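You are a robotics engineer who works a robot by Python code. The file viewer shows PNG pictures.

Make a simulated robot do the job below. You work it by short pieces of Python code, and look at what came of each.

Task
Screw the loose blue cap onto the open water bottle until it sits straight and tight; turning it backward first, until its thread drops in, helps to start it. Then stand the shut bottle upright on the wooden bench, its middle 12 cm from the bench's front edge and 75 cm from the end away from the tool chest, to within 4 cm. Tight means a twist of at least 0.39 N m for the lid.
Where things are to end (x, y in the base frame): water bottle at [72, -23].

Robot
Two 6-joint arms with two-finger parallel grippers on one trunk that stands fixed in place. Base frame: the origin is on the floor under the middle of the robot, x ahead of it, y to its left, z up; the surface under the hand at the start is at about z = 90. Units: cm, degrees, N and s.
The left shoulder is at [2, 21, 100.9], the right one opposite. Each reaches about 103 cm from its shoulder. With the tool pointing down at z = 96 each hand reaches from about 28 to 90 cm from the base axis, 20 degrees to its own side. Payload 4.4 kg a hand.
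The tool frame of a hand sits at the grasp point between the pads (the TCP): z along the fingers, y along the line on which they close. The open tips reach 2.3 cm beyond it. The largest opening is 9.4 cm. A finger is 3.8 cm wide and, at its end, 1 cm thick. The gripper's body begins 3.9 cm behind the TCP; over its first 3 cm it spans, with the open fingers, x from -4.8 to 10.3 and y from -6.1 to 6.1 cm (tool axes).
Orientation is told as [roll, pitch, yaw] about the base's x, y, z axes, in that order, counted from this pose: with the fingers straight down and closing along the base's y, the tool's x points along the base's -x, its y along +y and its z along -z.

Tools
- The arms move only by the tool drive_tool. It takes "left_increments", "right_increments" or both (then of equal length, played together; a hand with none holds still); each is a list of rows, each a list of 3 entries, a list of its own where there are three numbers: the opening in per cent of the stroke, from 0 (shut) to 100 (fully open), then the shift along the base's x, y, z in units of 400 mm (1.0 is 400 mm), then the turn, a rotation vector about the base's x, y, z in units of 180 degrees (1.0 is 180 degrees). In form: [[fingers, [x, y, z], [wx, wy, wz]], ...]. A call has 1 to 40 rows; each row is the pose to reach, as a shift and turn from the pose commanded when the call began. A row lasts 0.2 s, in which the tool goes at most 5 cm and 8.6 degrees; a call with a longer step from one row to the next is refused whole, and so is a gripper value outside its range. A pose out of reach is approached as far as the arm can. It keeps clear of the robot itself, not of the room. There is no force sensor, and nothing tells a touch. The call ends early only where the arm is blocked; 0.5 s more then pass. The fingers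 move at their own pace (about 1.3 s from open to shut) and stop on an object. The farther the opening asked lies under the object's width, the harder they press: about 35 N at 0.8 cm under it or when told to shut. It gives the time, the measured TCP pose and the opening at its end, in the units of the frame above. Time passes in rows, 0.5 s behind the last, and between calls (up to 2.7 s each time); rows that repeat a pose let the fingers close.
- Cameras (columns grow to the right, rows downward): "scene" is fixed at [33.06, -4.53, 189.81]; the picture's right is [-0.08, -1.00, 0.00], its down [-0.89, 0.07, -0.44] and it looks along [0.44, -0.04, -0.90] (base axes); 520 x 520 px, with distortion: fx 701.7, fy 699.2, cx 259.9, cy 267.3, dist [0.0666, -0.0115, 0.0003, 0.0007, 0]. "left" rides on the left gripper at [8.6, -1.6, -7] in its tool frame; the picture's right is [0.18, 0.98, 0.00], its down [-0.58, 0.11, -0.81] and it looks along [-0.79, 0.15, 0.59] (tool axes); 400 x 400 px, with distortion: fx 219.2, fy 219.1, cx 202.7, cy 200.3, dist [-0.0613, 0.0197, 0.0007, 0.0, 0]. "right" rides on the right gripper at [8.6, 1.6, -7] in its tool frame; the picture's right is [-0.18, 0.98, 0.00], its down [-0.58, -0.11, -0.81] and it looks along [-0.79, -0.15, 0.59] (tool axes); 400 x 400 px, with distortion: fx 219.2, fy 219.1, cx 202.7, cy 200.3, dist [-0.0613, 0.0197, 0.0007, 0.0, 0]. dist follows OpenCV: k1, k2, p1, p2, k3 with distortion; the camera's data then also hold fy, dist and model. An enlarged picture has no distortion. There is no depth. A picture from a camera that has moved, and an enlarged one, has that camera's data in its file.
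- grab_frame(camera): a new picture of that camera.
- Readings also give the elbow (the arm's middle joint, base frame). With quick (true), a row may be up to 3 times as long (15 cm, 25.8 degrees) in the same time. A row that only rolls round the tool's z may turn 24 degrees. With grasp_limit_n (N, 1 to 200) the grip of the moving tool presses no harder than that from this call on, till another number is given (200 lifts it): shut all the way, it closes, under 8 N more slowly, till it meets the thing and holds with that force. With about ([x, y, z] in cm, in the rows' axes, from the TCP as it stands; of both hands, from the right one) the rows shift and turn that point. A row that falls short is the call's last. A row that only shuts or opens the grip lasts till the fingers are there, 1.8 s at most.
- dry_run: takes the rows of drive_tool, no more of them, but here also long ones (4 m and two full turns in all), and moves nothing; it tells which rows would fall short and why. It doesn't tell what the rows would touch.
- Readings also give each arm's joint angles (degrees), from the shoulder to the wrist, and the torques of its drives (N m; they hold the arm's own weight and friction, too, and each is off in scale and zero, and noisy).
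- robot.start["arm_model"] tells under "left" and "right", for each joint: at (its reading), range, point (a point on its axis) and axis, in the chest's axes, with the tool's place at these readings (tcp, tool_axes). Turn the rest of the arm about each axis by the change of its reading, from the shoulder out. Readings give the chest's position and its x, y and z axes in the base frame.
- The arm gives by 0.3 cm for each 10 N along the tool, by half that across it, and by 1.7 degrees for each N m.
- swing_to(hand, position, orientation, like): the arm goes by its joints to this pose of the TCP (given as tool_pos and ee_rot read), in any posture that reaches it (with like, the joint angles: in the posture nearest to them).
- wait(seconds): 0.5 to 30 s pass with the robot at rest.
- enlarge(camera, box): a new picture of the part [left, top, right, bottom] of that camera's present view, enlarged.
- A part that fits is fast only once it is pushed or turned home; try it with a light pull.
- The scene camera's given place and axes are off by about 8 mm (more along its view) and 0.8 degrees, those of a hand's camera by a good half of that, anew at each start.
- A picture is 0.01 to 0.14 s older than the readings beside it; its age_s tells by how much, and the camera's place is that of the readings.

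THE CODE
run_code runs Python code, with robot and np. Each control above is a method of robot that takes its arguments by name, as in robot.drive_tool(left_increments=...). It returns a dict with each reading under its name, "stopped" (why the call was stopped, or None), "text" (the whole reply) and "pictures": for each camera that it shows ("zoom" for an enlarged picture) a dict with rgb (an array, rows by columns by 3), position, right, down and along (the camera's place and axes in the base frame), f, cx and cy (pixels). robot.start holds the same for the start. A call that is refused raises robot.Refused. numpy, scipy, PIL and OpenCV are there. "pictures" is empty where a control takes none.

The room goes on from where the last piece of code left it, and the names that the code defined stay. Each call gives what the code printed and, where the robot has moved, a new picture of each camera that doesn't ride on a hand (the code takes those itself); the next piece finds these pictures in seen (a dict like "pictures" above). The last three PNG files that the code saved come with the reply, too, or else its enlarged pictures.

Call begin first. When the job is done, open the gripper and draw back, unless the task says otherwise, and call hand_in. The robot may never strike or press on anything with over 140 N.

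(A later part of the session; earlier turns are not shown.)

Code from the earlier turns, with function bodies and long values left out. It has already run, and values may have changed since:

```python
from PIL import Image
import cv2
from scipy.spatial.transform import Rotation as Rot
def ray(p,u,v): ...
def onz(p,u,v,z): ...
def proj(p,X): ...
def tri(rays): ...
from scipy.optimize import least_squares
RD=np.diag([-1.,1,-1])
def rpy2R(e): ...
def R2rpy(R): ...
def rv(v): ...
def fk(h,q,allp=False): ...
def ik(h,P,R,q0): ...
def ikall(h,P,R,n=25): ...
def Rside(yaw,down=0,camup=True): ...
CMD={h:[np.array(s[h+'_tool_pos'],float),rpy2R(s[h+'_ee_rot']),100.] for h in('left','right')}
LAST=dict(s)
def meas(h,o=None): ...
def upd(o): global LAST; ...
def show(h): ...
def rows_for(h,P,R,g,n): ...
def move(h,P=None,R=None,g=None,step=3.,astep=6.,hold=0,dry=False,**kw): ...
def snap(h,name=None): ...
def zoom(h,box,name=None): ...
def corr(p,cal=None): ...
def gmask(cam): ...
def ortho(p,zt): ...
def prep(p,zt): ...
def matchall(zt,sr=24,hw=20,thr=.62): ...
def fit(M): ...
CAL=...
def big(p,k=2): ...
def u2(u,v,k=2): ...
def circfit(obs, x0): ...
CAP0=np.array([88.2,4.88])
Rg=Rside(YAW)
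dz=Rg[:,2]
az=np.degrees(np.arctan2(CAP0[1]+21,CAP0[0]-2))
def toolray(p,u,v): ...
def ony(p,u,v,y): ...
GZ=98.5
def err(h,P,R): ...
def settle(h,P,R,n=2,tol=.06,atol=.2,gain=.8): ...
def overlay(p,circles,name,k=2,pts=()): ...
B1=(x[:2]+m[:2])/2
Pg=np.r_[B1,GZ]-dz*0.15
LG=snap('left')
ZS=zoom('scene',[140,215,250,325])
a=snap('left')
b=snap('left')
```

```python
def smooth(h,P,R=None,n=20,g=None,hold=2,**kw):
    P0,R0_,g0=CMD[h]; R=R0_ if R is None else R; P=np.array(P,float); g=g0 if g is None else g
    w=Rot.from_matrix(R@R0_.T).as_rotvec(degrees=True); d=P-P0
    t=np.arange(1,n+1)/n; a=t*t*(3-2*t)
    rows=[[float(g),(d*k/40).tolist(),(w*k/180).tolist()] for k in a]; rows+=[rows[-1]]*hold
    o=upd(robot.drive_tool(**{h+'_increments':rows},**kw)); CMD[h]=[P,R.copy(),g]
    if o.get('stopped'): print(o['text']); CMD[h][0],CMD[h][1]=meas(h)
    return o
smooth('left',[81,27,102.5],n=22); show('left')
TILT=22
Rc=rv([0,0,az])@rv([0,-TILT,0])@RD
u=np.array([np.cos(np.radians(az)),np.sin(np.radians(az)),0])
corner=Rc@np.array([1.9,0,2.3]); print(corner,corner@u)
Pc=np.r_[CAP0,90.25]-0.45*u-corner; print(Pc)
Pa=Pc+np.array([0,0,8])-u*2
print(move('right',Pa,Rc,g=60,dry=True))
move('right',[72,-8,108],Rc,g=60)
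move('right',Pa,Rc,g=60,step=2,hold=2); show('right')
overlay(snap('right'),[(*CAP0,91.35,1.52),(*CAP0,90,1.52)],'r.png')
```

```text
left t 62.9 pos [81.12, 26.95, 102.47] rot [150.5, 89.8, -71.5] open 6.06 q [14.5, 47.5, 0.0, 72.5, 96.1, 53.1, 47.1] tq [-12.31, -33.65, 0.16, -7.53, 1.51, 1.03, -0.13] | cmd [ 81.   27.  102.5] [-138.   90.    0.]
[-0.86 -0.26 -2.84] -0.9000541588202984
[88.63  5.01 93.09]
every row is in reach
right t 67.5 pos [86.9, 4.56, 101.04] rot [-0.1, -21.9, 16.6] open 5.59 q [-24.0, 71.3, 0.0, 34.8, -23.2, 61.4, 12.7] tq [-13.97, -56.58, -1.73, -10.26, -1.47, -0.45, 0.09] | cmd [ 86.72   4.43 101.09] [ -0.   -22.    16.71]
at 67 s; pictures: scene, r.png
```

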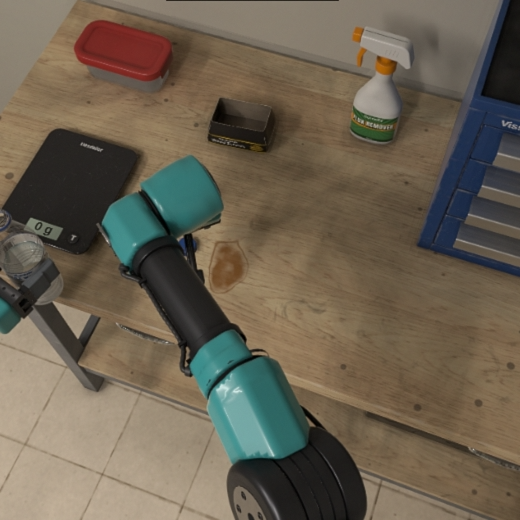

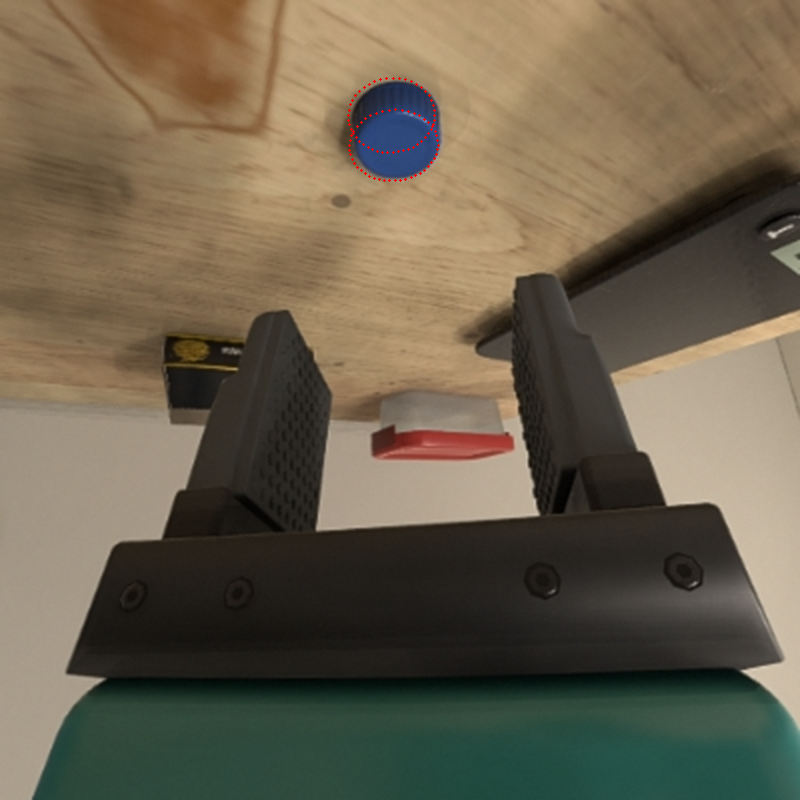

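```python
move('right',Pc+[0,0,1.5],Rc,step=1,hold=2); show('right'); print(err('right',Pc+[0,0,1.5],Rc))
ZR=zoom('right',[120,90,290,260]); overlay(ZR,[(*CAP0,91.35,1.52),(*CAP0,90,1.52)],'r.png')
```

```text
right t 69.3 pos [88.74, 4.9, 94.52] rot [-0.1, -22.0, 16.6] open 5.59 q [-22.3, 79.9, 0.0, 25.0, -22.6, 61.9, 10.5] tq [-13.9, -58.36, -1.46, -11.39, -1.27, -0.29, 0.04] | cmd [88.63  5.01 94.59] [ -0.   -22.    16.71]
(array([-0.11,  0.11,  0.07]), array([0.09, 0.03, 0.15]))
at 69 s; pictures: scene, r.png
```

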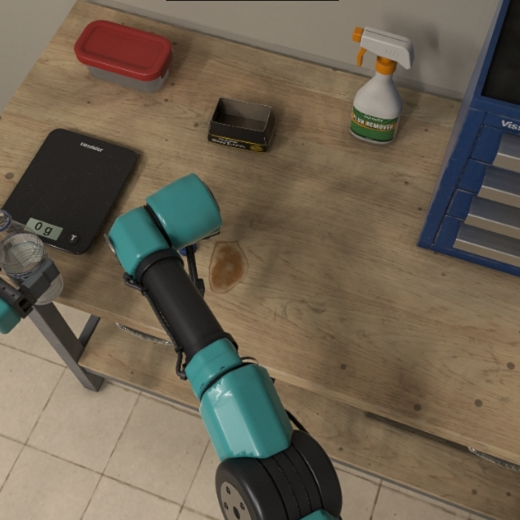

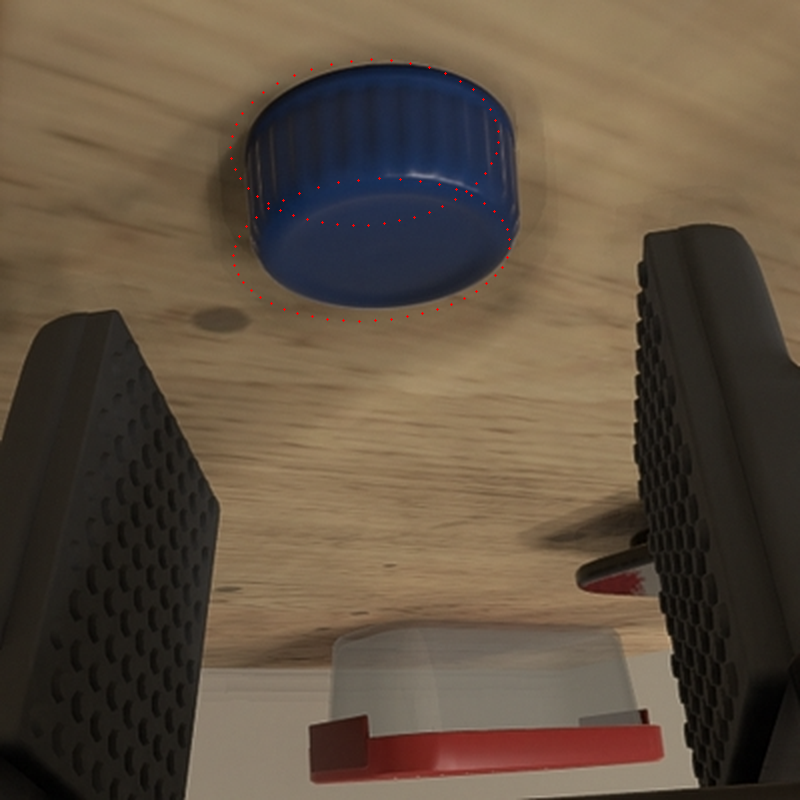

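```python
v=np.array([-u[1],u[0],0]); Pc2=Pc+0.12*v
move('right',Pc2+np.array([-.1,.1,0.03]),Rc,step=.5,g=50,hold=3); show('right'); print(err('right',Pc2,Rc))
ZR=zoom('right',[120,110,290,280],'r0.png')
move('right',g=0,hold=4,grasp_limit_n=12); show('right')
ZR=zoom('right',[120,110,290,280],'r1.png')
smooth('right',CMD['right'][0]+[-.5,-.2,3],n=6); show('right')
ZR=zoom('right',[120,110,290,280],'r.png')
```

```text
right t 70.6 pos [88.47, 5.18, 93.09] rot [-0.2, -22.0, 16.6] open 4.7 q [-22.2, 78.7, 0.0, 30.0, -23.4, 58.3, 12.1] tq [-14.18, -57.34, -2.08, -11.2, -1.23, -0.25, 0.03] | cmd [88.5   5.22 93.12] [ -0.   -22.    16.71]
(array([ 0.13, -0.06,  0.  ]), array([0.18, 0.05, 0.19]))
right t 73.0 pos [88.47, 5.19, 93.07] rot [-0.2, -21.9, 16.6] open 3.1 q [-22.2, 78.8, 0.0, 29.9, -23.4, 58.4, 12.0] tq [-13.76, -57.43, -2.1, -11.32, -1.21, -0.34, 0.06] | cmd [88.5   5.22 93.12] [ -0.   -22.    16.71]
right t 74.7 pos [88.1, 5.13, 96.26] rot [-0.1, -22.0, 16.6] open 3.1 q [-22.9, 76.9, 0.0, 29.5, -23.0, 60.7, 11.7] tq [-14.72, -57.38, -1.66, -11.24, -1.37, -0.31, 0.01] | cmd [88.    5.02 96.12] [ -0.   -22.    16.71]
at 75 s; pictures: scene, r0.png, r1.png, r.png
```

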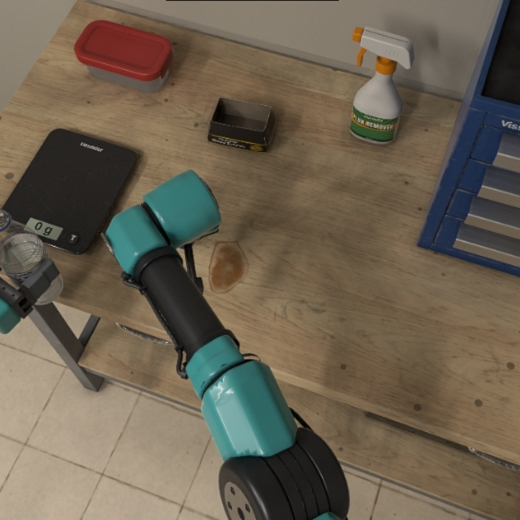

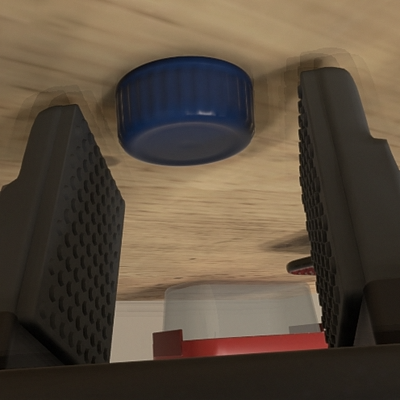

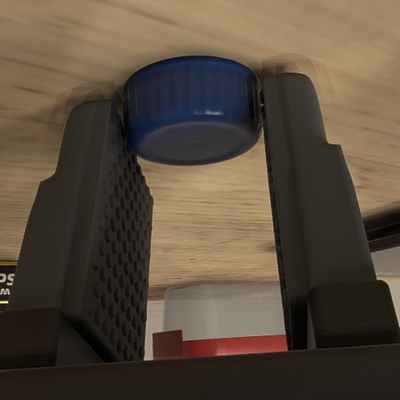

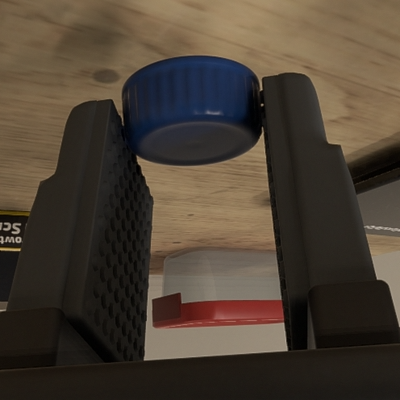

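```python
C1=np.array([73.,-12.])
Pd=Pc2+np.r_[C1-CAP0,0]
smooth('right',Pd+[0,0,3],Rc,n=14); show('right'); print(err('right',Pd+[0,0,3],Rc))
e,w=err('right',Pd+[0,0,3],Rc)
smooth('right',Pd+[0,0,.03],Rc,n=8,hold=3); show('right'); print(err('right',Pd,Rc))
ZR=zoom('right',[120,110,290,280],'r0.png')
```

```text
right t 78.0 pos [73.56, -11.79, 96.11] rot [-0.2, -22.0, 16.6] open 3.08 q [-14.2, 43.6, 0.0, 95.6, -38.9, 28.5, 26.5] tq [-11.67, -42.55, -2.5, -9.05, -0.99, -0.35, 0.0] | cmd [ 73.4  -11.76  96.09] [ -0.   -22.    16.71]
(array([-0.16,  0.03, -0.02]), array([0.18, 0.05, 0.19]))
right t 80.3 pos [73.61, -11.75, 93.12] rot [-0.2, -21.9, 16.6] open 3.08 q [-13.1, 45.6, 0.0, 97.2, -43.3, 25.4, 30.5] tq [-11.98, -44.15, -1.92, -8.62, -1.01, -0.37, -0.01] | cmd [ 73.4  -11.76  93.12] [ -0.   -22.    16.71]
(array([-0.21, -0.01, -0.03]), array([ 0.21, -0.04,  0.19]))
at 80 s; pictures: scene, r0.png
```

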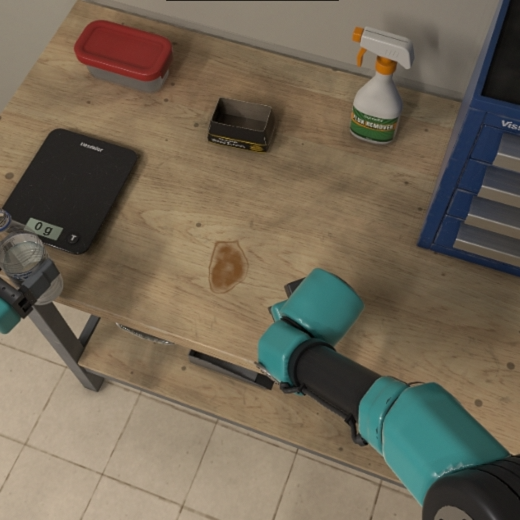

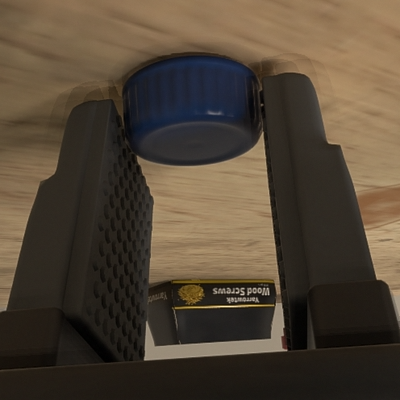

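```python
move('right',CMD['right'][0]-[0,0,.05],hold=1)
move('right',g=60,hold=2)
move('right',CMD['right'][0]+[0,0,3],step=1)
C1=C1+[.2,.1]
CV=[];ims=[]
for yaw,zz in [(0,95.),(-70,95.),(-130,95.),(-40,94),(60,95.),(120,95.),(170,95),(90,94),(20,94)]:
    R=rpy2R([0,0,yaw]); P=np.r_[C1,zz]
    move('right',P,R,g=70,astep=8,hold=2)
    uv=proj(corr(snap('right')),np.r_[C1,90.6])[0]
    p=zoom('right',[uv[0]-45,uv[1]-45,uv[0]+45,uv[1]+45]); CV.append(p); ims.append(p['rgb']); print(yaw,*err('right',P,R),LAST['right_joint angles'][6],LAST['right_joint torques'][6])
Image.fromarray(np.vstack([np.hstack(ims[i:i+3]) for i in range(0,9,3)])).save('r.png')
```

```text
0 [-0.07  0.    0.04] [0.1 0.1 0. ] 28.6 0.06
-70 [-0.11 -0.02  0.03] [ 0.16 -0.15  0.3 ] 98.7 -0.04
-130 [-0.06 -0.01  0.1 ] [-0.18 -0.37  0.  ] 158.3 -0.03
-40 [-0.13  0.07 -0.08] [0.28 0.02 0.  ] 68.8 0.1
60 [-0.12  0.   -0.13] [ 0.09 -0.05 -0.  ] -31.5 0.02
120 [0.02 0.05 0.12] [ 0.14 -0.04  0.1 ] -91.2 0.04
170 [-0.11  0.04 -0.04] [ 0.21  0.06 -0.1 ] -141.5 0.04
90 [-0.11  0.11 -0.06] [0.1 0.2 0.4] -60.9 0.02
20 [-0.01  0.01 -0.05] [ 0.22 -0.03 -0.  ] 9.0 0.01
at 104 s; pictures: scene, r.png
```

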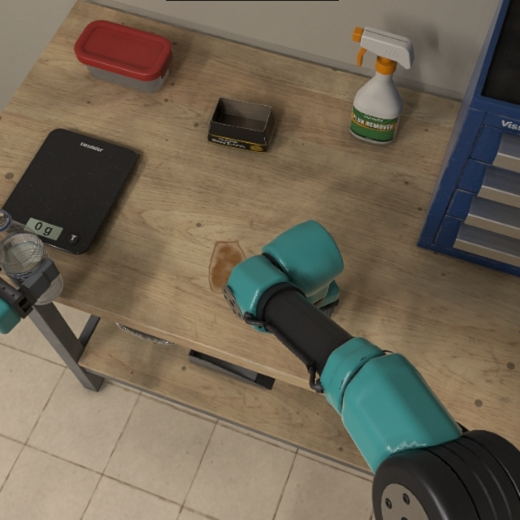

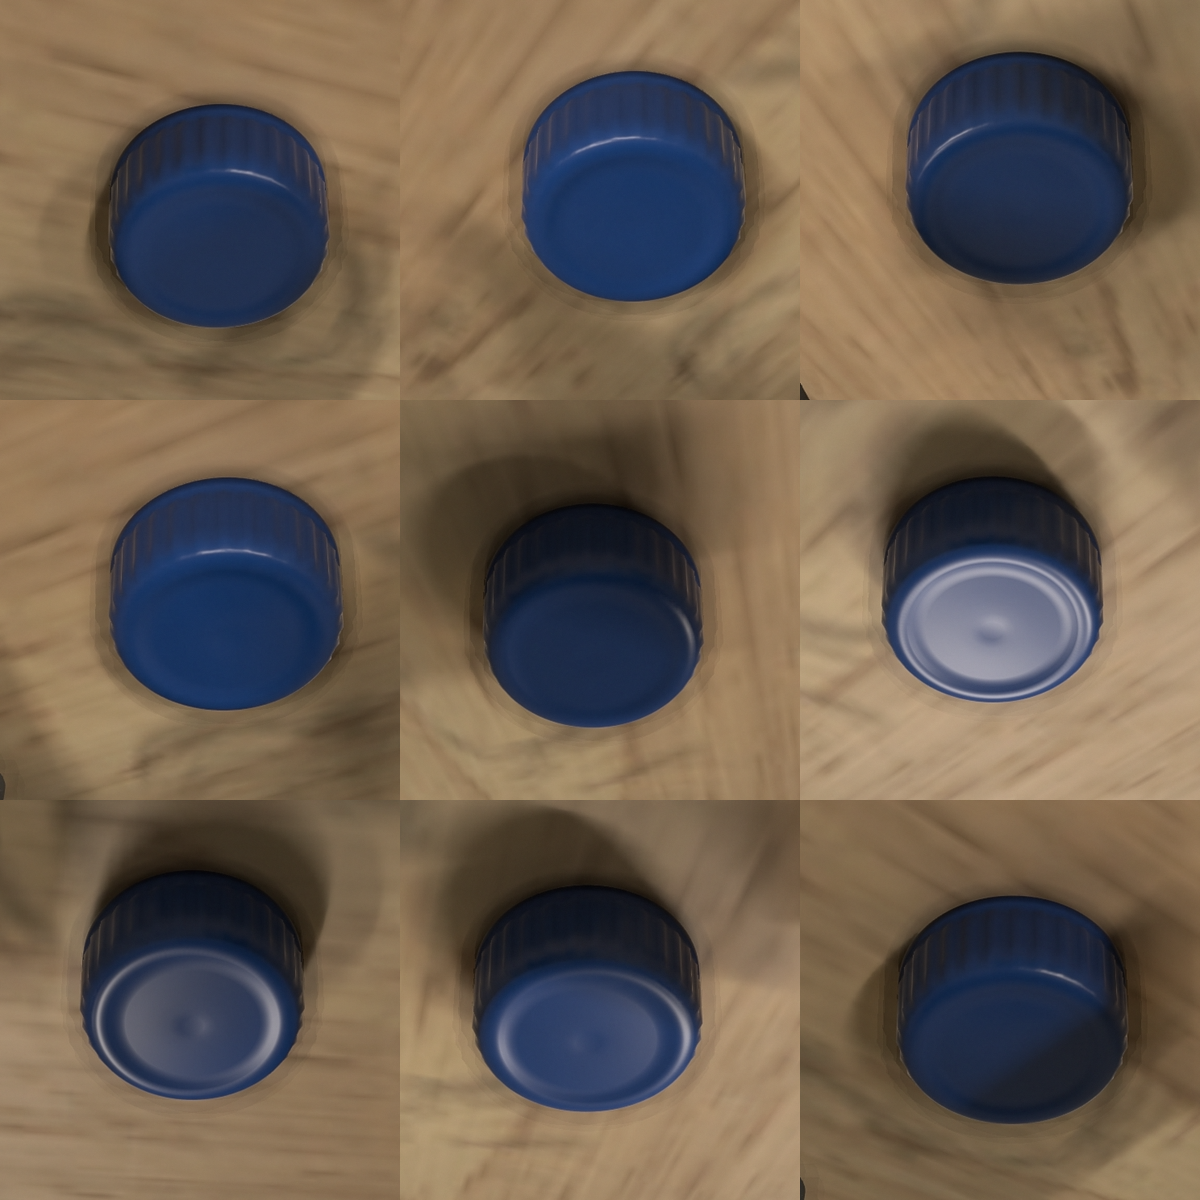

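```python
def capmask(p):
    f=cv2.GaussianBlur(p['rgb'].astype('f4'),(0,0),1.0)
    m=((f[...,2]+2)/(f[...,0]+2)>0.85).astype('u1')
    n,lab,st,ce=cv2.connectedComponentsWithStats(m); k=1+st[1:,4].argmax()
    c=max(cv2.findContours((lab==k).astype('u1'),cv2.RETR_EXTERNAL,cv2.CHAIN_APPROX_NONE)[0],key=len)[:,0].astype(float)
    return c
TH=np.linspace(0,2*np.pi,24,endpoint=False); DIR=np.stack([np.cos(TH),np.sin(TH)],1)
SUP=[(capmask(p)@DIR.T).max(0)+.5 for p in CV]
tt=np.linspace(0,2*np.pi,120,endpoint=False)
def capmodel(r_,h,fil=.15):
    prof=[(r_-.03,0),(r_,.1),(r_,h-fil),(r_-fil*.3,h-fil*.3),(r_-fil,h)]
    return np.vstack([np.stack([a*np.cos(tt),a*np.sin(tt),0*tt+b],1) for a,b in prof])
def pin(q,X):
    X=X-q['position']; cz=X@q['along']; return np.stack([q['f']*(X@q['right'])/cz+q['cx'],q['f']*(X@q['down'])/cz+q['cy']],1)
def f(x):
    cal=dict(CAL); cal['right']=CAL['right']+np.r_[x[5:8],0,0,0]
    X=capmodel(x[3],x[4],x[8])+x[:3]; e=x[9:].reshape(-1,3)
    r_=[((pin(corr(p,cal),X+e[k])@DIR.T).max(0)-s_) for k,(p,s_) in enumerate(zip(CV,SUP))]
    return np.r_[np.concatenate(r_),(x[2]-90)/.08,x[5:8]/.1,(x[3]-1.54)/.02,e.ravel()/.025]
o=least_squares(f,np.r_[C1,90,1.52,1.3,0,0,0,.15,np.zeros(27)],loss='soft_l1'); print(o.x[:9].round(3).tolist(),np.std(o.fun[:216])); print(o.x[9:].reshape(-1,3).round(3))
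print(np.sqrt(np.diag(np.linalg.inv(o.jac.T@o.jac)))[:9].round(3).tolist())
```

```text
[73.495, -11.786, 89.968, 1.558, 1.409, -0.077, 0.049, -0.017, 0.356] 1.0239025046581556
[[ 0.02 -0.01  0.12]
 [-0.    0.07  0.01]
 [ 0.09 -0.   -0.07]
 [-0.02 -0.04 -0.08]
 [ 0.08  0.02  0.  ]
 [-0.06 -0.05 -0.01]
 [-0.05  0.03  0.07]
 [ 0.01 -0.03 -0.04]
 [-0.01  0.02  0.01]]
[0.016, 0.014, 0.079, 0.012, 0.02, 0.012, 0.058, 0.093, 0.031]
at 104 s; pictures: none, as the robot has not moved
```

```python
CAL['right']=CAL['right']+np.r_[o.x[5:8],0,0,0]; CAPP=o.x[[3,4,8]].copy(); C1=o.x[:2].copy()
CM=capmodel(*CAPP)
def capfit(p,x0,tilt=False):
    sup=(capmask(p)@DIR.T).max(0)+.5; q=corr(p)
    def f(x):
        return np.r_[(pin(q,CM+x[:3])@DIR.T).max(0)-sup,(x[2]-x0[2])/.02]
    o=least_squares(f,x0,loss='soft_l1'); return o.x,np.std(o.fun)
R=rpy2R([0,0,20]); P=np.r_[C1,92.55]
move('right',P+[-.03,0,0],R,g=55,step=.5,hold=3); print(err('right',P,R))
settle('right',P,R,n=2,tol=.06,atol=.3)
p=zoom('right',[135,110,265,240],'r0.png'); X,e=capfit(p,np.r_[C1,89.97]); print(X,e,'in tool',p['R'].T@(X-p['tcp']))
```

```text
(array([-0.14, -0.12,  0.08]), array([ 0.22, -0.03,  0.1 ]))
err [ 0.04 -0.16  0.16] [-0.09 -0.03  0.2 ]
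[ 73.61 -11.66  89.75] 2.55514537540385 in tool [-0.14 -0.09  2.64]
at 108 s; pictures: scene, r0.png
```

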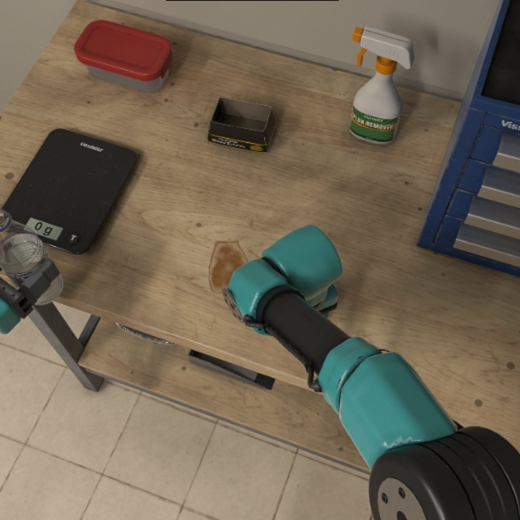

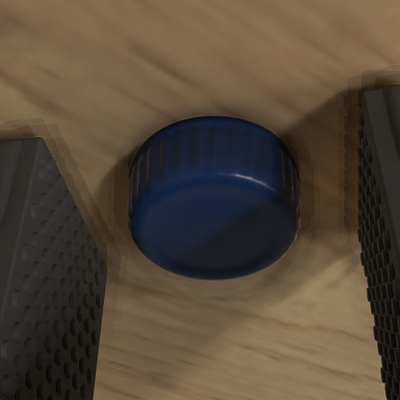

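```python
def capfit_tool(p,x0=(0,0,2.55),free=True,name=None):
    c=capmask(p); sup=(c@DIR.T).max(0)+.5; q=corr(p)
    M_=CM*[1,1,-1]
    def pts(x):
        Xt=M_@rv([x[3],x[4],0]).T+x[:3]; return pin(q,Xt@p['R'].T+p['tcp'])
    def f(x): return np.r_[(pts(x)@DIR.T).max(0)-sup,x[3:5]/(3 if free else .01)]
    o=least_squares(f,np.r_[x0,0,0],loss='soft_l1')
    if name:
        im=big(p,2).copy()
        for a,b in c: cv2.circle(im,(int(a*2+.5),int(b*2+.5)),0,(0,255,0),-1)
        h=cv2.convexHull(pts(o.x).astype('f4'))[:,0]
        for a,b in h: cv2.circle(im,(int(a*2+.5),int(b*2+.5)),1,(255,0,0),-1)
        Image.fromarray(im).save(name)
    return o.x,np.std(o.fun)
print(capfit_tool(p,free=False,name='r.png')); print(capfit_tool(p))
for k,pp in enumerate(CV): 
    x,e=capfit_tool(pp,(0,0,5),free=False); print(x[:3],round(e,2),pp['R'].T@(np.r_[C1,89.97]-pp['tcp']))
show('right'); print(fk('right',LAST['right_joint angles'])[0])
```

```text
(array([-0.16, -0.09,  2.67,  0.  , -0.  ]), np.float64(1.1356382106683673))
(array([-0.18, -0.1 ,  2.68,  0.87, -0.32]), np.float64(1.1399355690111275))
[-0.23  0.12  4.86] 0.9 [-0.22  0.12  4.99]
[0.12 0.24 4.97] 0.83 [0.03 0.22 5.  ]
[0.29 0.22 5.02] 0.96 [0.24 0.15 4.93]
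[-0.03  0.21  4.22] 0.83 [0.01 0.26 4.11]
[-0.27 -0.16  5.18] 0.95 [-0.19 -0.09  5.16]
[ 0.03 -0.28  4.91] 0.88 [ 0.01 -0.36  4.91]
[ 0.1  -0.22  5.  ] 0.99 [ 0.15 -0.2   5.07]
[-0.2  -0.18  4.14] 1.21 [-0.23 -0.17  4.09]
[-0.3   0.05  4.06] 1.16 [-0.32  0.03  4.08]
right t 107.7 pos [73.45, -11.63, 92.39] rot [0.1, 0.0, 19.8] open 5.18 q [-14.5, 53.0, 0.0, 78.3, -23.5, 56.3, 9.2] tq [-12.67, -47.81, -1.8, -9.24, -1.2, -0.07, 0.04] | cmd [ 73.34 -11.71  92.6 ] [ 0.08 -0.08 20.24]
[ 73.51 -11.8   92.52]
at 108 s; pictures: r.png
```

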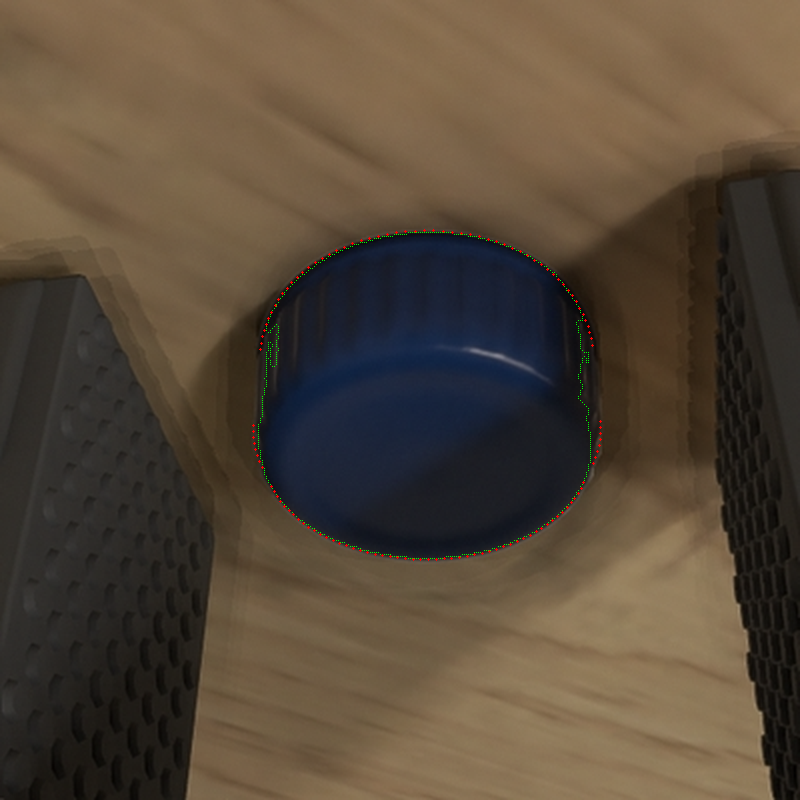

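```python
move('right',g=38,hold=1)
move('right',g=0,hold=4,grasp_limit_n=15); show('right'); print(fk('right',LAST['right_joint angles'])[0])
p1=zoom('right',[135,110,265,240],'r0.png')
smooth('right',CMD['right'][0]+[0,0,4],n=6); show('right')
p2=zoom('right',[135,110,265,240],'r1.png')
Image.fromarray(np.hstack([big(p1),big(p2)])).save('r.png')
```

```text
right t 110.7 pos [73.51, -11.7, 92.44] rot [0.0, 0.0, 20.4] open 3.08 q [-14.6, 53.0, 0.0, 78.2, -23.4, 56.4, 8.7] tq [-12.6, -47.32, -2.12, -9.31, -1.03, 0.01, -0.01] | cmd [ 73.34 -11.71  92.6 ] [ 0.08 -0.08 20.24]
[ 73.52 -11.68  92.61]
right t 112.4 pos [73.67, -11.77, 96.72] rot [0.1, 0.0, 20.4] open 3.08 q [-15.6, 50.8, 0.0, 76.1, -22.2, 60.6, 7.6] tq [-12.65, -46.15, -2.03, -9.39, -1.2, -0.09, -0.02] | cmd [ 73.34 -11.71  96.6 ] [ 0.08 -0.08 20.24]
at 112 s; pictures: scene, r0.png, r1.png, r.png
```

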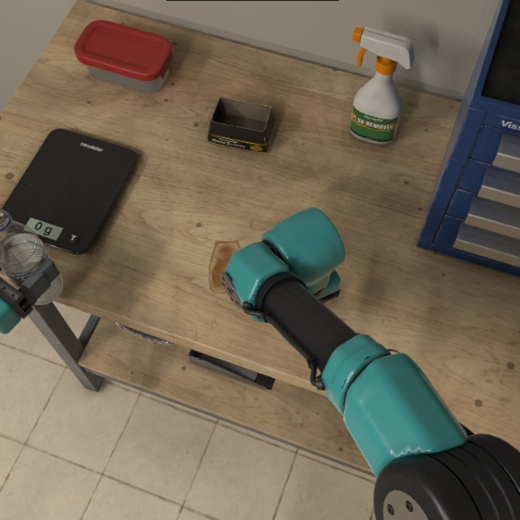

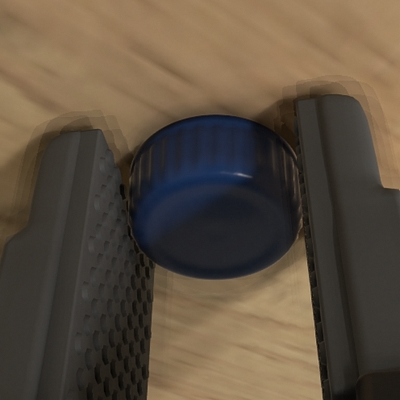

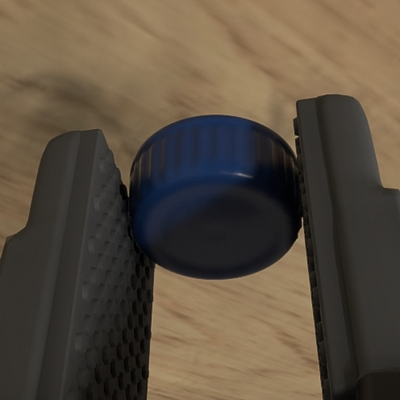

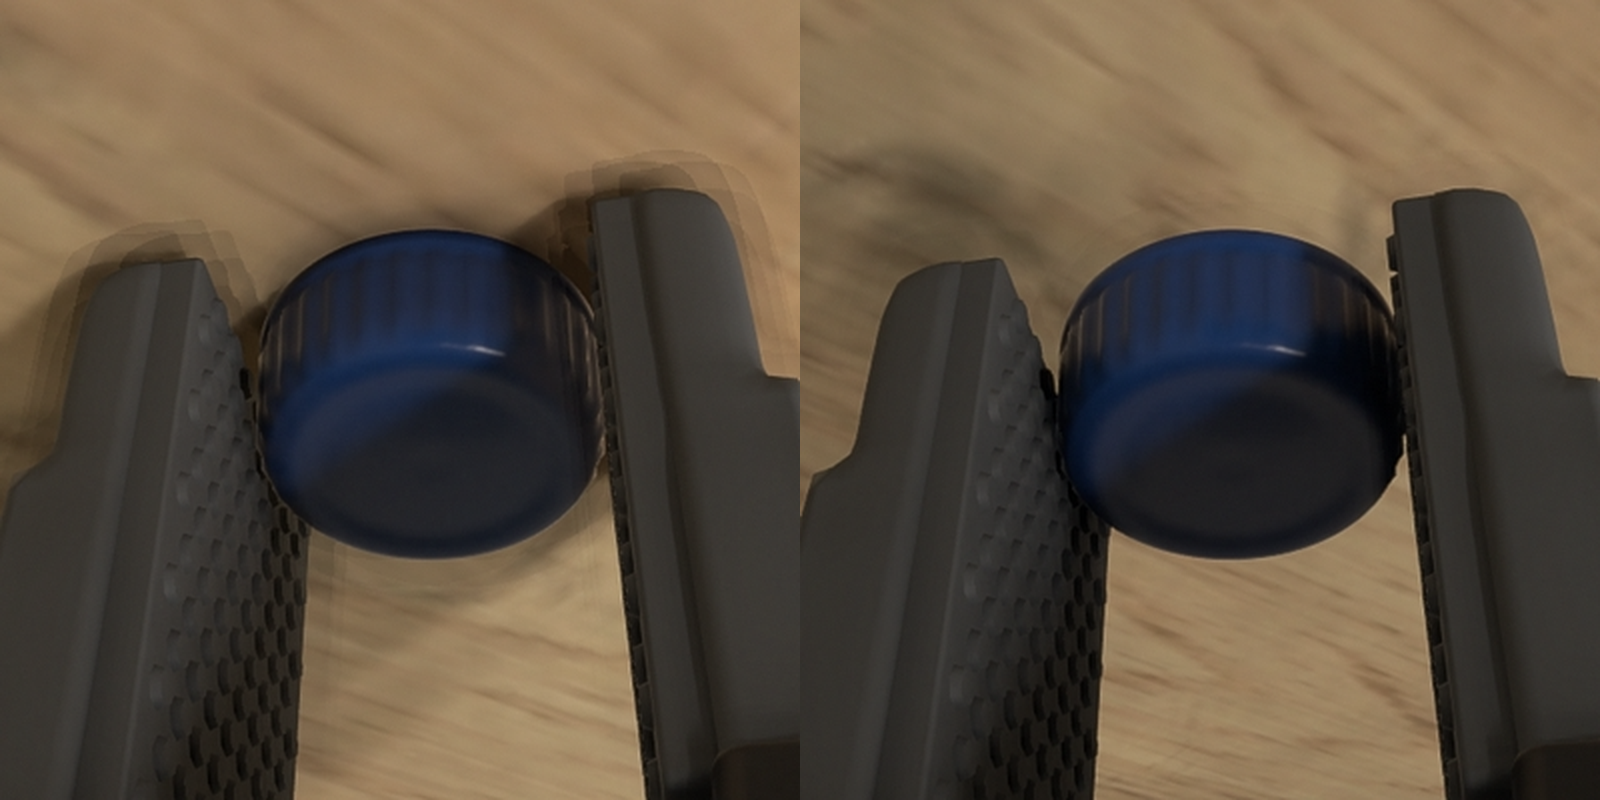

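```python
CAPREF=p2
smooth('right',[68,-22,122],rpy2R([0,0,20]),n=16); show('right')
W=np.array([73.,-11.]); PW=np.r_[W,GZ]-dz*.15
print(move('left',PW+[0,0,3],Rg,dry=True))
smooth('left',PW+[0,0,3],Rg,n=32); show('left'); print(err('left',PW+[0,0,3],Rg))
smooth('left',PW+[0,0,.5],Rg,n=8); print(err('left',PW+[0,0,.5],Rg), LAST['left_joint torques'])
for dzz in (.25,.1,-.05):
    move('left',PW+[0,0,dzz],Rg,hold=2); print(dzz,err('left',PW,Rg),fk('left',LAST['left_joint angles'])[0], LAST['left_joint torques'])
a=snap('left'); b=snap('right')
Image.fromarray(np.hstack([LG['rgb'],a['rgb'],b['rgb']])).save('l.png')
```

```text
right t 116.1 pos [68.2, -21.99, 122.11] rot [0.1, 0.0, 19.8] open 3.08 q [-16.3, 33.8, 0.0, 65.5, -19.2, 86.8, -1.3] tq [-10.73, -37.82, -1.59, -10.07, -1.25, -0.09, 0.09] | cmd [ 68. -22. 122.] [ 0.  0. 20.]
every row is in reach
left t 123.0 pos [72.91, -10.85, 101.53] rot [149.8, 89.8, -72.2] open 6.06 q [-13.0, 53.5, 0.0, 92.6, 143.0, 47.9, 5.1] tq [-11.16, -31.13, 0.35, -6.81, 0.87, 1.6, -0.01] | cmd [ 72.89 -10.9  101.5 ] [-138.   90.    0.]
(array([-0.02, -0.05, -0.03]), array([0.19, 0.06, 0.  ]))
(array([-0.03, -0.11, -0.01]), array([0.19, 0.05, 0.1 ])) [-11.76, -32.14, 0.09, -6.52, 0.96, 1.45, -0.08]
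0.25 (array([ 0.11,  0.02, -0.12]), array([0.19, 0.05, 0.1 ])) [ 72.75 -11.02  98.7 ] [-11.69, -32.22, 0.16, -6.43, 0.81, 1.48, 0.0]
0.1 (array([-0.08,  0.02, -0.13]), array([0.28, 0.09, 0.1 ])) [ 72.92 -10.97  98.58] [-11.49, -32.15, 0.47, -5.85, 0.89, 1.51, -0.04]
-0.05 (array([-0.01,  0.04,  0.05]), array([ 0.18,  0.1 , -0.  ])) [ 72.78 -10.97  98.48] [-10.51, -29.76, 0.22, -5.33, 0.81, 0.99, -0.07]
at 127 s; pictures: scene, l.png
```

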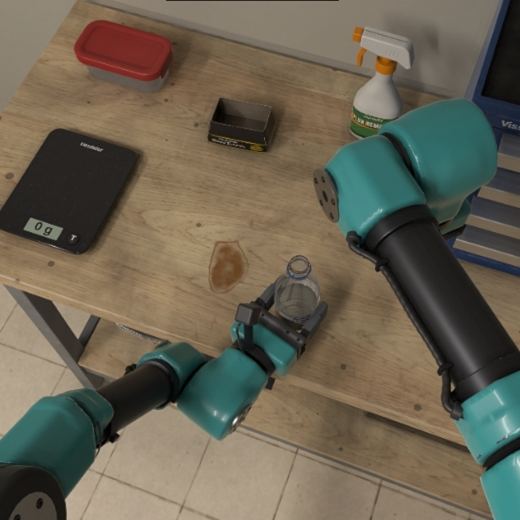

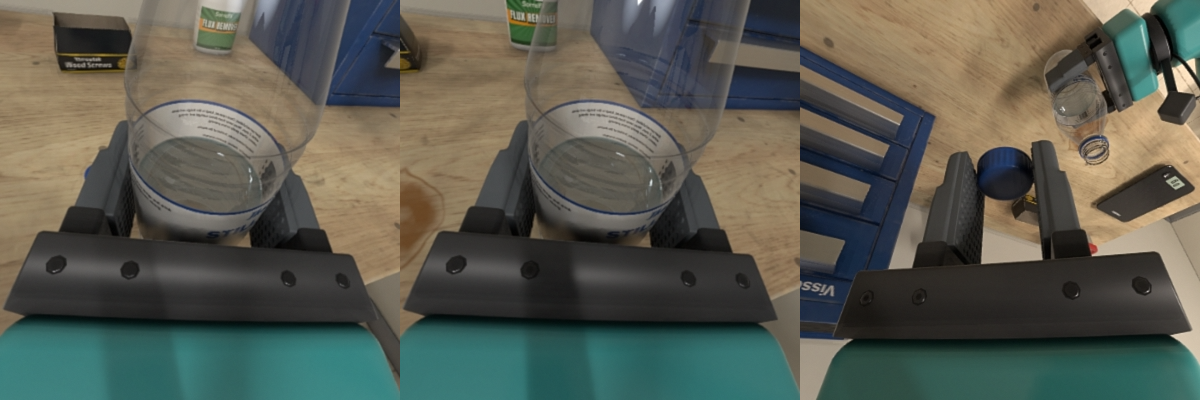

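```python
MV=[];ims=[]
Ph=np.r_[W,116.2]
move('right',Ph+[0,0,3],rpy2R([0,0,20]),step=2)
for yaw in (20,110,190,65,-50,-135):
    R=rpy2R([0,0,yaw])
    move('right',Ph,R,astep=8,hold=2)
    p=zoom('right',[140,80,260,200]); p['fk']=fk('right',LAST['right_joint angles']); MV.append(p)
    overlay(p,[(*W,111.1,1.32),(*W,109.8,1.59)],'t.png',k=2); ims.append(np.array(Image.open('t.png')))
    print(yaw,p['tcp'],p['fk'][0],R2rpy(p['R']),LAST['right_joint angles'][6],LAST['right_joint torques'])
Image.fromarray(np.hstack(ims[:2])).save('a.png');Image.fromarray(np.hstack(ims[2:4])).save('b.png');Image.fromarray(np.hstack(ims[4:])).save('c.png')
```

```text
20 [ 73.35 -11.05 116.29] [ 73.29 -11.09 116.36] [ 0.1  0.  19.8] 4.4 [-12.5, -44.34, -2.11, -11.35, -1.27, 0.0, 0.09]
110 [ 73.06 -10.98 116.37] [ 73.1  -11.04 116.38] [  0.2   0.  110. ] -85.6 [-12.15, -45.2, -2.04, -10.99, -1.34, -0.12, 0.06]
190 [ 73.09 -11.11 116.27] [ 73.03 -11.01 116.3 ] [  -0.3   -0.2 -170. ] -165.5 [-12.01, -44.03, -1.25, -10.29, -1.27, -0.11, 0.16]
65 [ 73.23 -11.01 116.17] [ 73.1  -11.05 116.28] [-0.1  0.1 64.9] -40.5 [-12.66, -45.21, -1.7, -10.66, -1.26, 0.07, 0.09]
-50 [ 73.24 -11.05 116.1 ] [ 73.15 -11.01 116.27] [ -0.1   0.  -49.9] 74.4 [-11.85, -44.86, -1.79, -10.5, -1.28, 0.0, 0.0]
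-135 [ 73.2  -11.04 116.08] [ 73.12 -10.96 116.25] [  -0.2    0.  -135. ] 159.3 [-12.83, -45.26, -1.93, -10.27, -1.35, -0.04, -0.02]
at 145 s; pictures: scene, a.png, b.png, c.png
```

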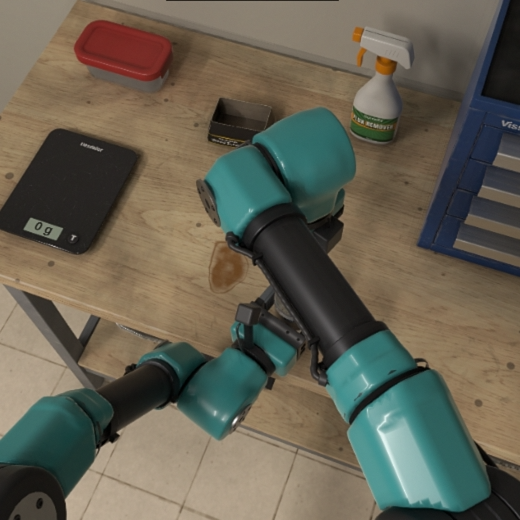

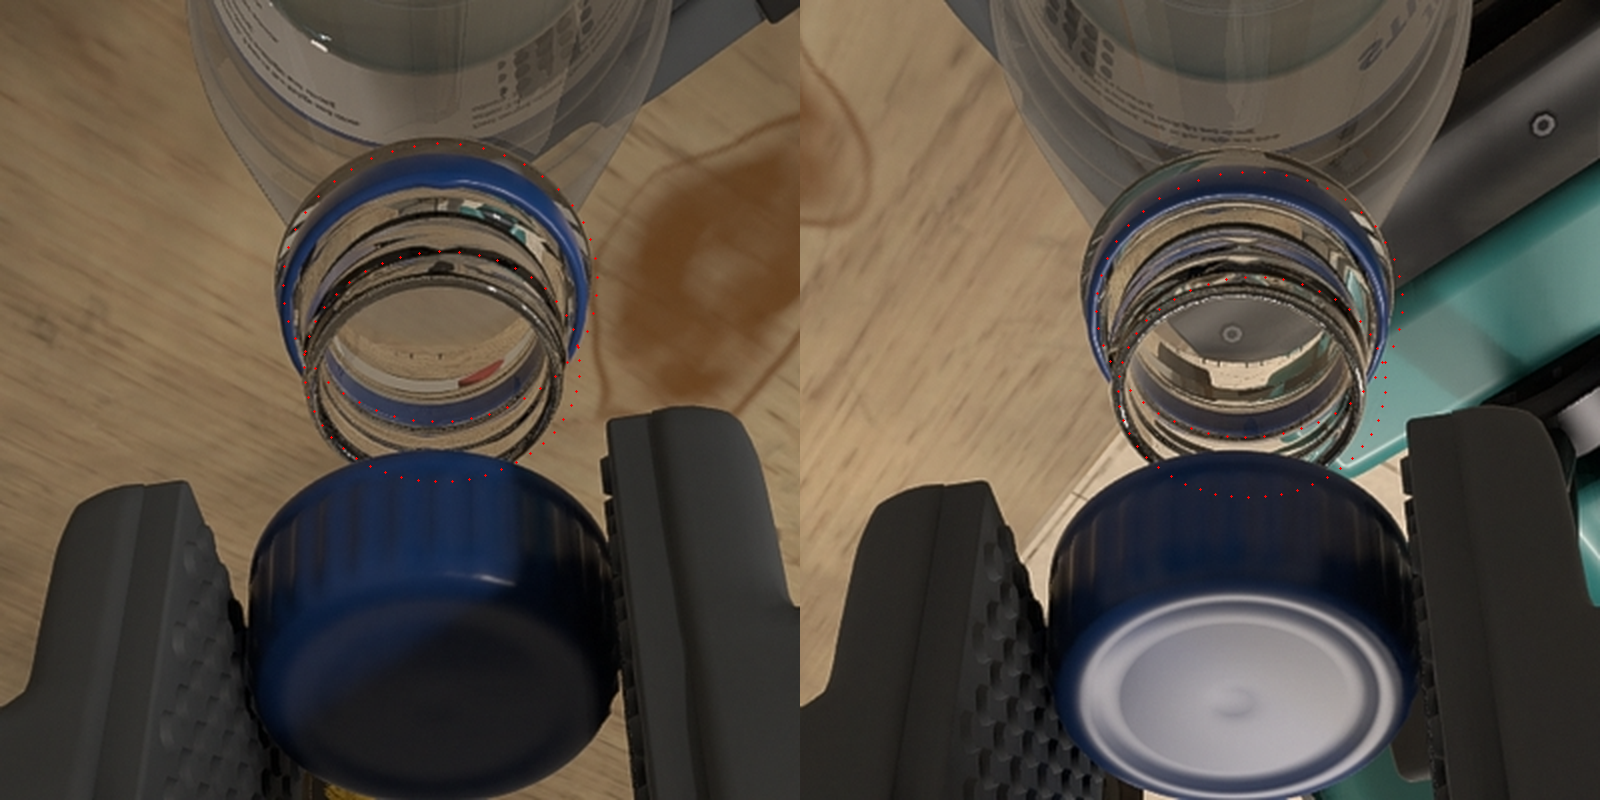

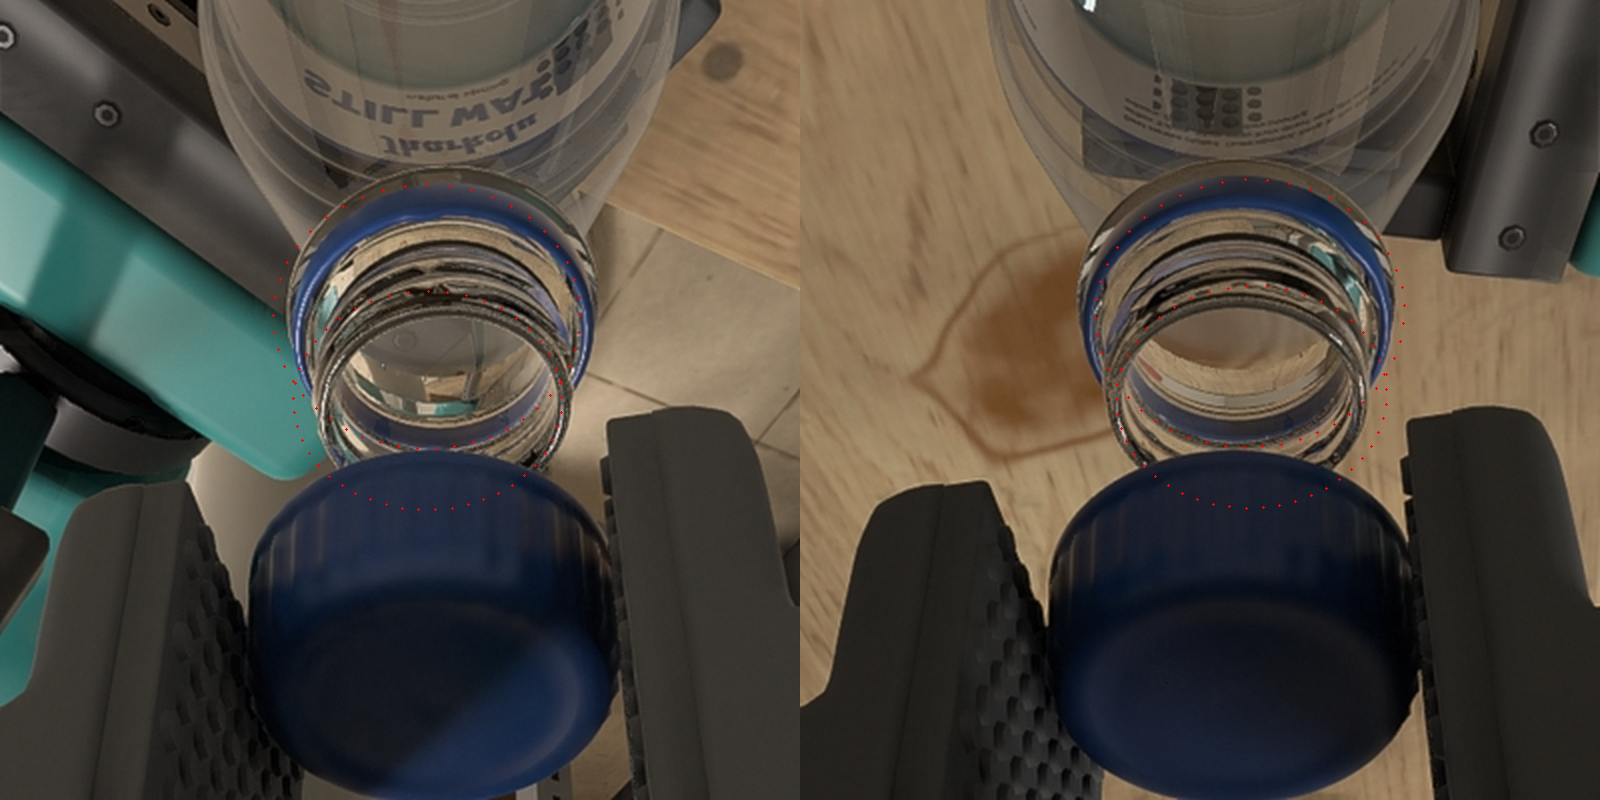

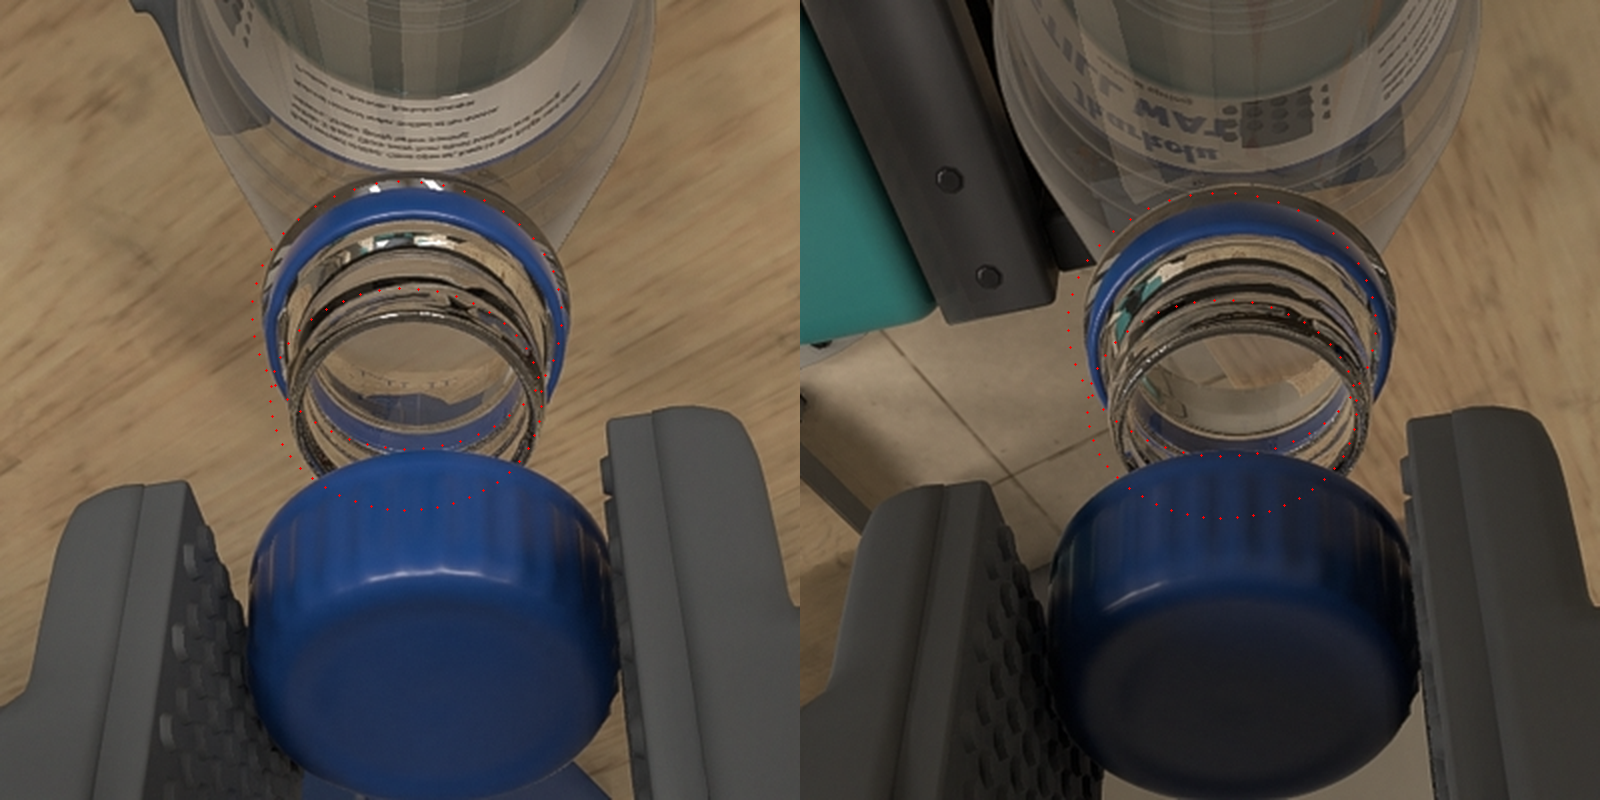

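```python
FL=[(276,592,138),(280,594,150),(287,599,164),(279,594,158),(261,572,171),(287,598,184)]
MO=[(305,564,287),(311,565,295),(317,571,315),(307,566,308),(288,545,322),(311,570,333)]
def ext(q,c,r_):
    uv=pin(q,np.stack([c[0]+r_*np.cos(tt),c[1]+r_*np.sin(tt),0*tt+c[2]],1)); uv=(uv+.5)*2-.5
    return np.array([uv[:,0].min(),uv[:,0].max(),uv[:,1].min()])
def f(x):
    e=x[7:].reshape(-1,3); r_=[]
    for k,p in enumerate(MV):
        q=corr(p); q['position']=q['position']+.5*(p['fk'][0]-[-.03,0,.1]-p['tcp'])+e[k]
        r_+=list((ext(q,[x[0],x[1],x[2]],x[3])-FL[k])/1.5)
        m=ext(q,[x[0],x[1],x[4]],x[5]); mi=ext(q,[x[0],x[1],x[4]],x[6])
        r_+=list((np.r_[m[:2],mi[2]]-MO[k])/2.)
    return np.r_[r_,e.ravel()/.05,(x[5]-x[6]-.16)/.03]
o=least_squares(f,np.r_[W,109.6,1.65,111.1,1.25,1.09,np.zeros(18)]); print(o.x[:7].round(3).tolist()); print(o.x[7:].reshape(-1,3))
for k,p in enumerate(MV):
    tcp=p['tcp']+.5*(p['fk'][0]-[-.03,0,.1]-p['tcp'])+o.x[7:].reshape(-1,3)[k]
    print(np.r_[o.x[:2],o.x[4]]-tcp, tcp-Ph)
```

```text
[73.085, -11.098, 109.589, 1.626, 111.171, 1.252, 1.091]
[[-0.01 -0.03  0.02]
 [-0.09 -0.01  0.01]
 [ 0.04  0.02 -0.  ]
 [ 0.05  0.04  0.01]
 [-0.02 -0.08  0.02]
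 [ 0.04  0.06 -0.06]]
[-0.24  0.01 -5.13] [ 0.33 -0.1   0.1 ]
[ 0.08 -0.08 -5.17] [ 0.01 -0.01  0.14]
[-0.03 -0.06 -5.06] [ 0.11 -0.04  0.03]
[-0.14 -0.1  -5.01] [ 0.23  0.01 -0.02]
[-0.1   0.01 -4.99] [ 0.19 -0.11 -0.04]
[-0.13 -0.16 -4.88] [ 0.21  0.06 -0.15]
at 145 s; pictures: none, as the robot has not moved
```

```python
MC=o.x[:2].copy(); XY=MC-[.17,-.03]
BOX=[150,105,250,205]
def ringtop(p):
    f=cv2.GaussianBlur(p['rgb'].astype('f4'),(0,0),1.0)
    b=(f[...,2]+2)/(f[...,0]+2)>1.35
    cols=np.arange(130,300); ys=[]
    for c in cols:
        k=np.where(b[:,c][:-3]&b[:,c][1:-2]&b[:,c][3:])[0]; ys.append(k[0] if len(k) else 399)
    ys=np.array(ys,float); ok=np.ones(len(ys),bool)
    for i in range(4):
        a=np.polyfit(cols[ok],ys[ok],2); r_=ys-np.polyval(a,cols); ok=np.abs(r_)<max(1.5,2*np.median(np.abs(r_)))
    u0=-a[1]/2/a[0]; return round(u0,1),round(np.polyval(a,u0),1)
LOG=[]
def obs(tag=''):
    p=zoom('right',BOX); q=LAST['right_joint angles']; F=fk('right',q)[0]; tq=LAST['right_joint torques']
    rt=ringtop(p); yaw=LAST['right_ee_rot'][2]
    print(tag,'cz %.2f'%CMD['right'][0][2],'pos',p['tcp'],'fk',F,'rot',LAST['right_ee_rot'],'j7',q[6],'tq',[tq[i] for i in (1,3,4,5,6)],'op',LAST['right_opening'],'ring',rt)
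    LOG.append((tag,p)); return p
def sheet(ps,name,nc=4):
    ims=[p['rgb'] for p in ps]
    while len(ims)%nc: ims.append(ims[0]*0)
    Image.fromarray(np.vstack([np.hstack(ims[i:i+nc]) for i in range(0,len(ims),nc)])).save(name)
R=rpy2R([0,0,-135]); ps=[]
for zz in (114.6,114.0,113.7,113.5,113.35,113.2):
    move('right',np.r_[XY,zz],R,step=.4,hold=2); ps.append(obs())
sheet(ps,'r.png',3)
```

```text
cz 114.60 pos [ 72.99 -11.01 114.61] fk [ 73.04 -10.98 114.64] rot [-0.2, 0.0, -134.8] j7 159.6 tq [-44.26, -10.47, -1.17, -0.03, 0.05] op 3.08 ring (np.float64(220.0), np.float64(72.6))
 cz 114.00 pos [ 72.99 -11.09 114.08] fk [ 73.03 -11.07 114.07] rot [-0.2, 0.0, -134.9] j7 159.7 tq [-44.88, -10.31, -1.3, -0.1, 0.1] op 3.08 ring (np.float64(220.2), np.float64(93.1))
 cz 113.70 pos [ 72.99 -11.02 113.73] fk [ 73.   -11.11 113.77] rot [-0.2, 0.0, -134.9] j7 159.8 tq [-44.97, -10.3, -1.32, 0.1, 0.04] op 3.08 ring (np.float64(215.0), np.float64(106.5))
 cz 113.50 pos [ 72.91 -11.08 113.7 ] fk [ 73.02 -11.07 113.61] rot [-0.2, 0.0, -134.9] j7 159.9 tq [-44.24, -9.9, -1.18, -0.14, 0.04] op 3.08 ring (np.float64(219.0), np.float64(113.0))
 cz 113.35 pos [ 72.93 -11.02 113.45] fk [ 73.   -11.   113.42] rot [-0.2, 0.0, -134.9] j7 159.9 tq [-44.41, -11.03, -1.14, -0.13, -0.03] op 3.08 ring (np.float64(219.1), np.float64(122.1))
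 cz 113.20 pos [ 72.97 -11.01 113.21] fk [ 72.97 -11.12 113.26] rot [-0.1, -0.1, -134.8] j7 160.0 tq [-44.51, -10.97, -0.88, -0.02, 0.03] op 3.08 ring (np.float64(212.3), np.float64(129.0))
at 151 s; pictures: scene, r.png
```

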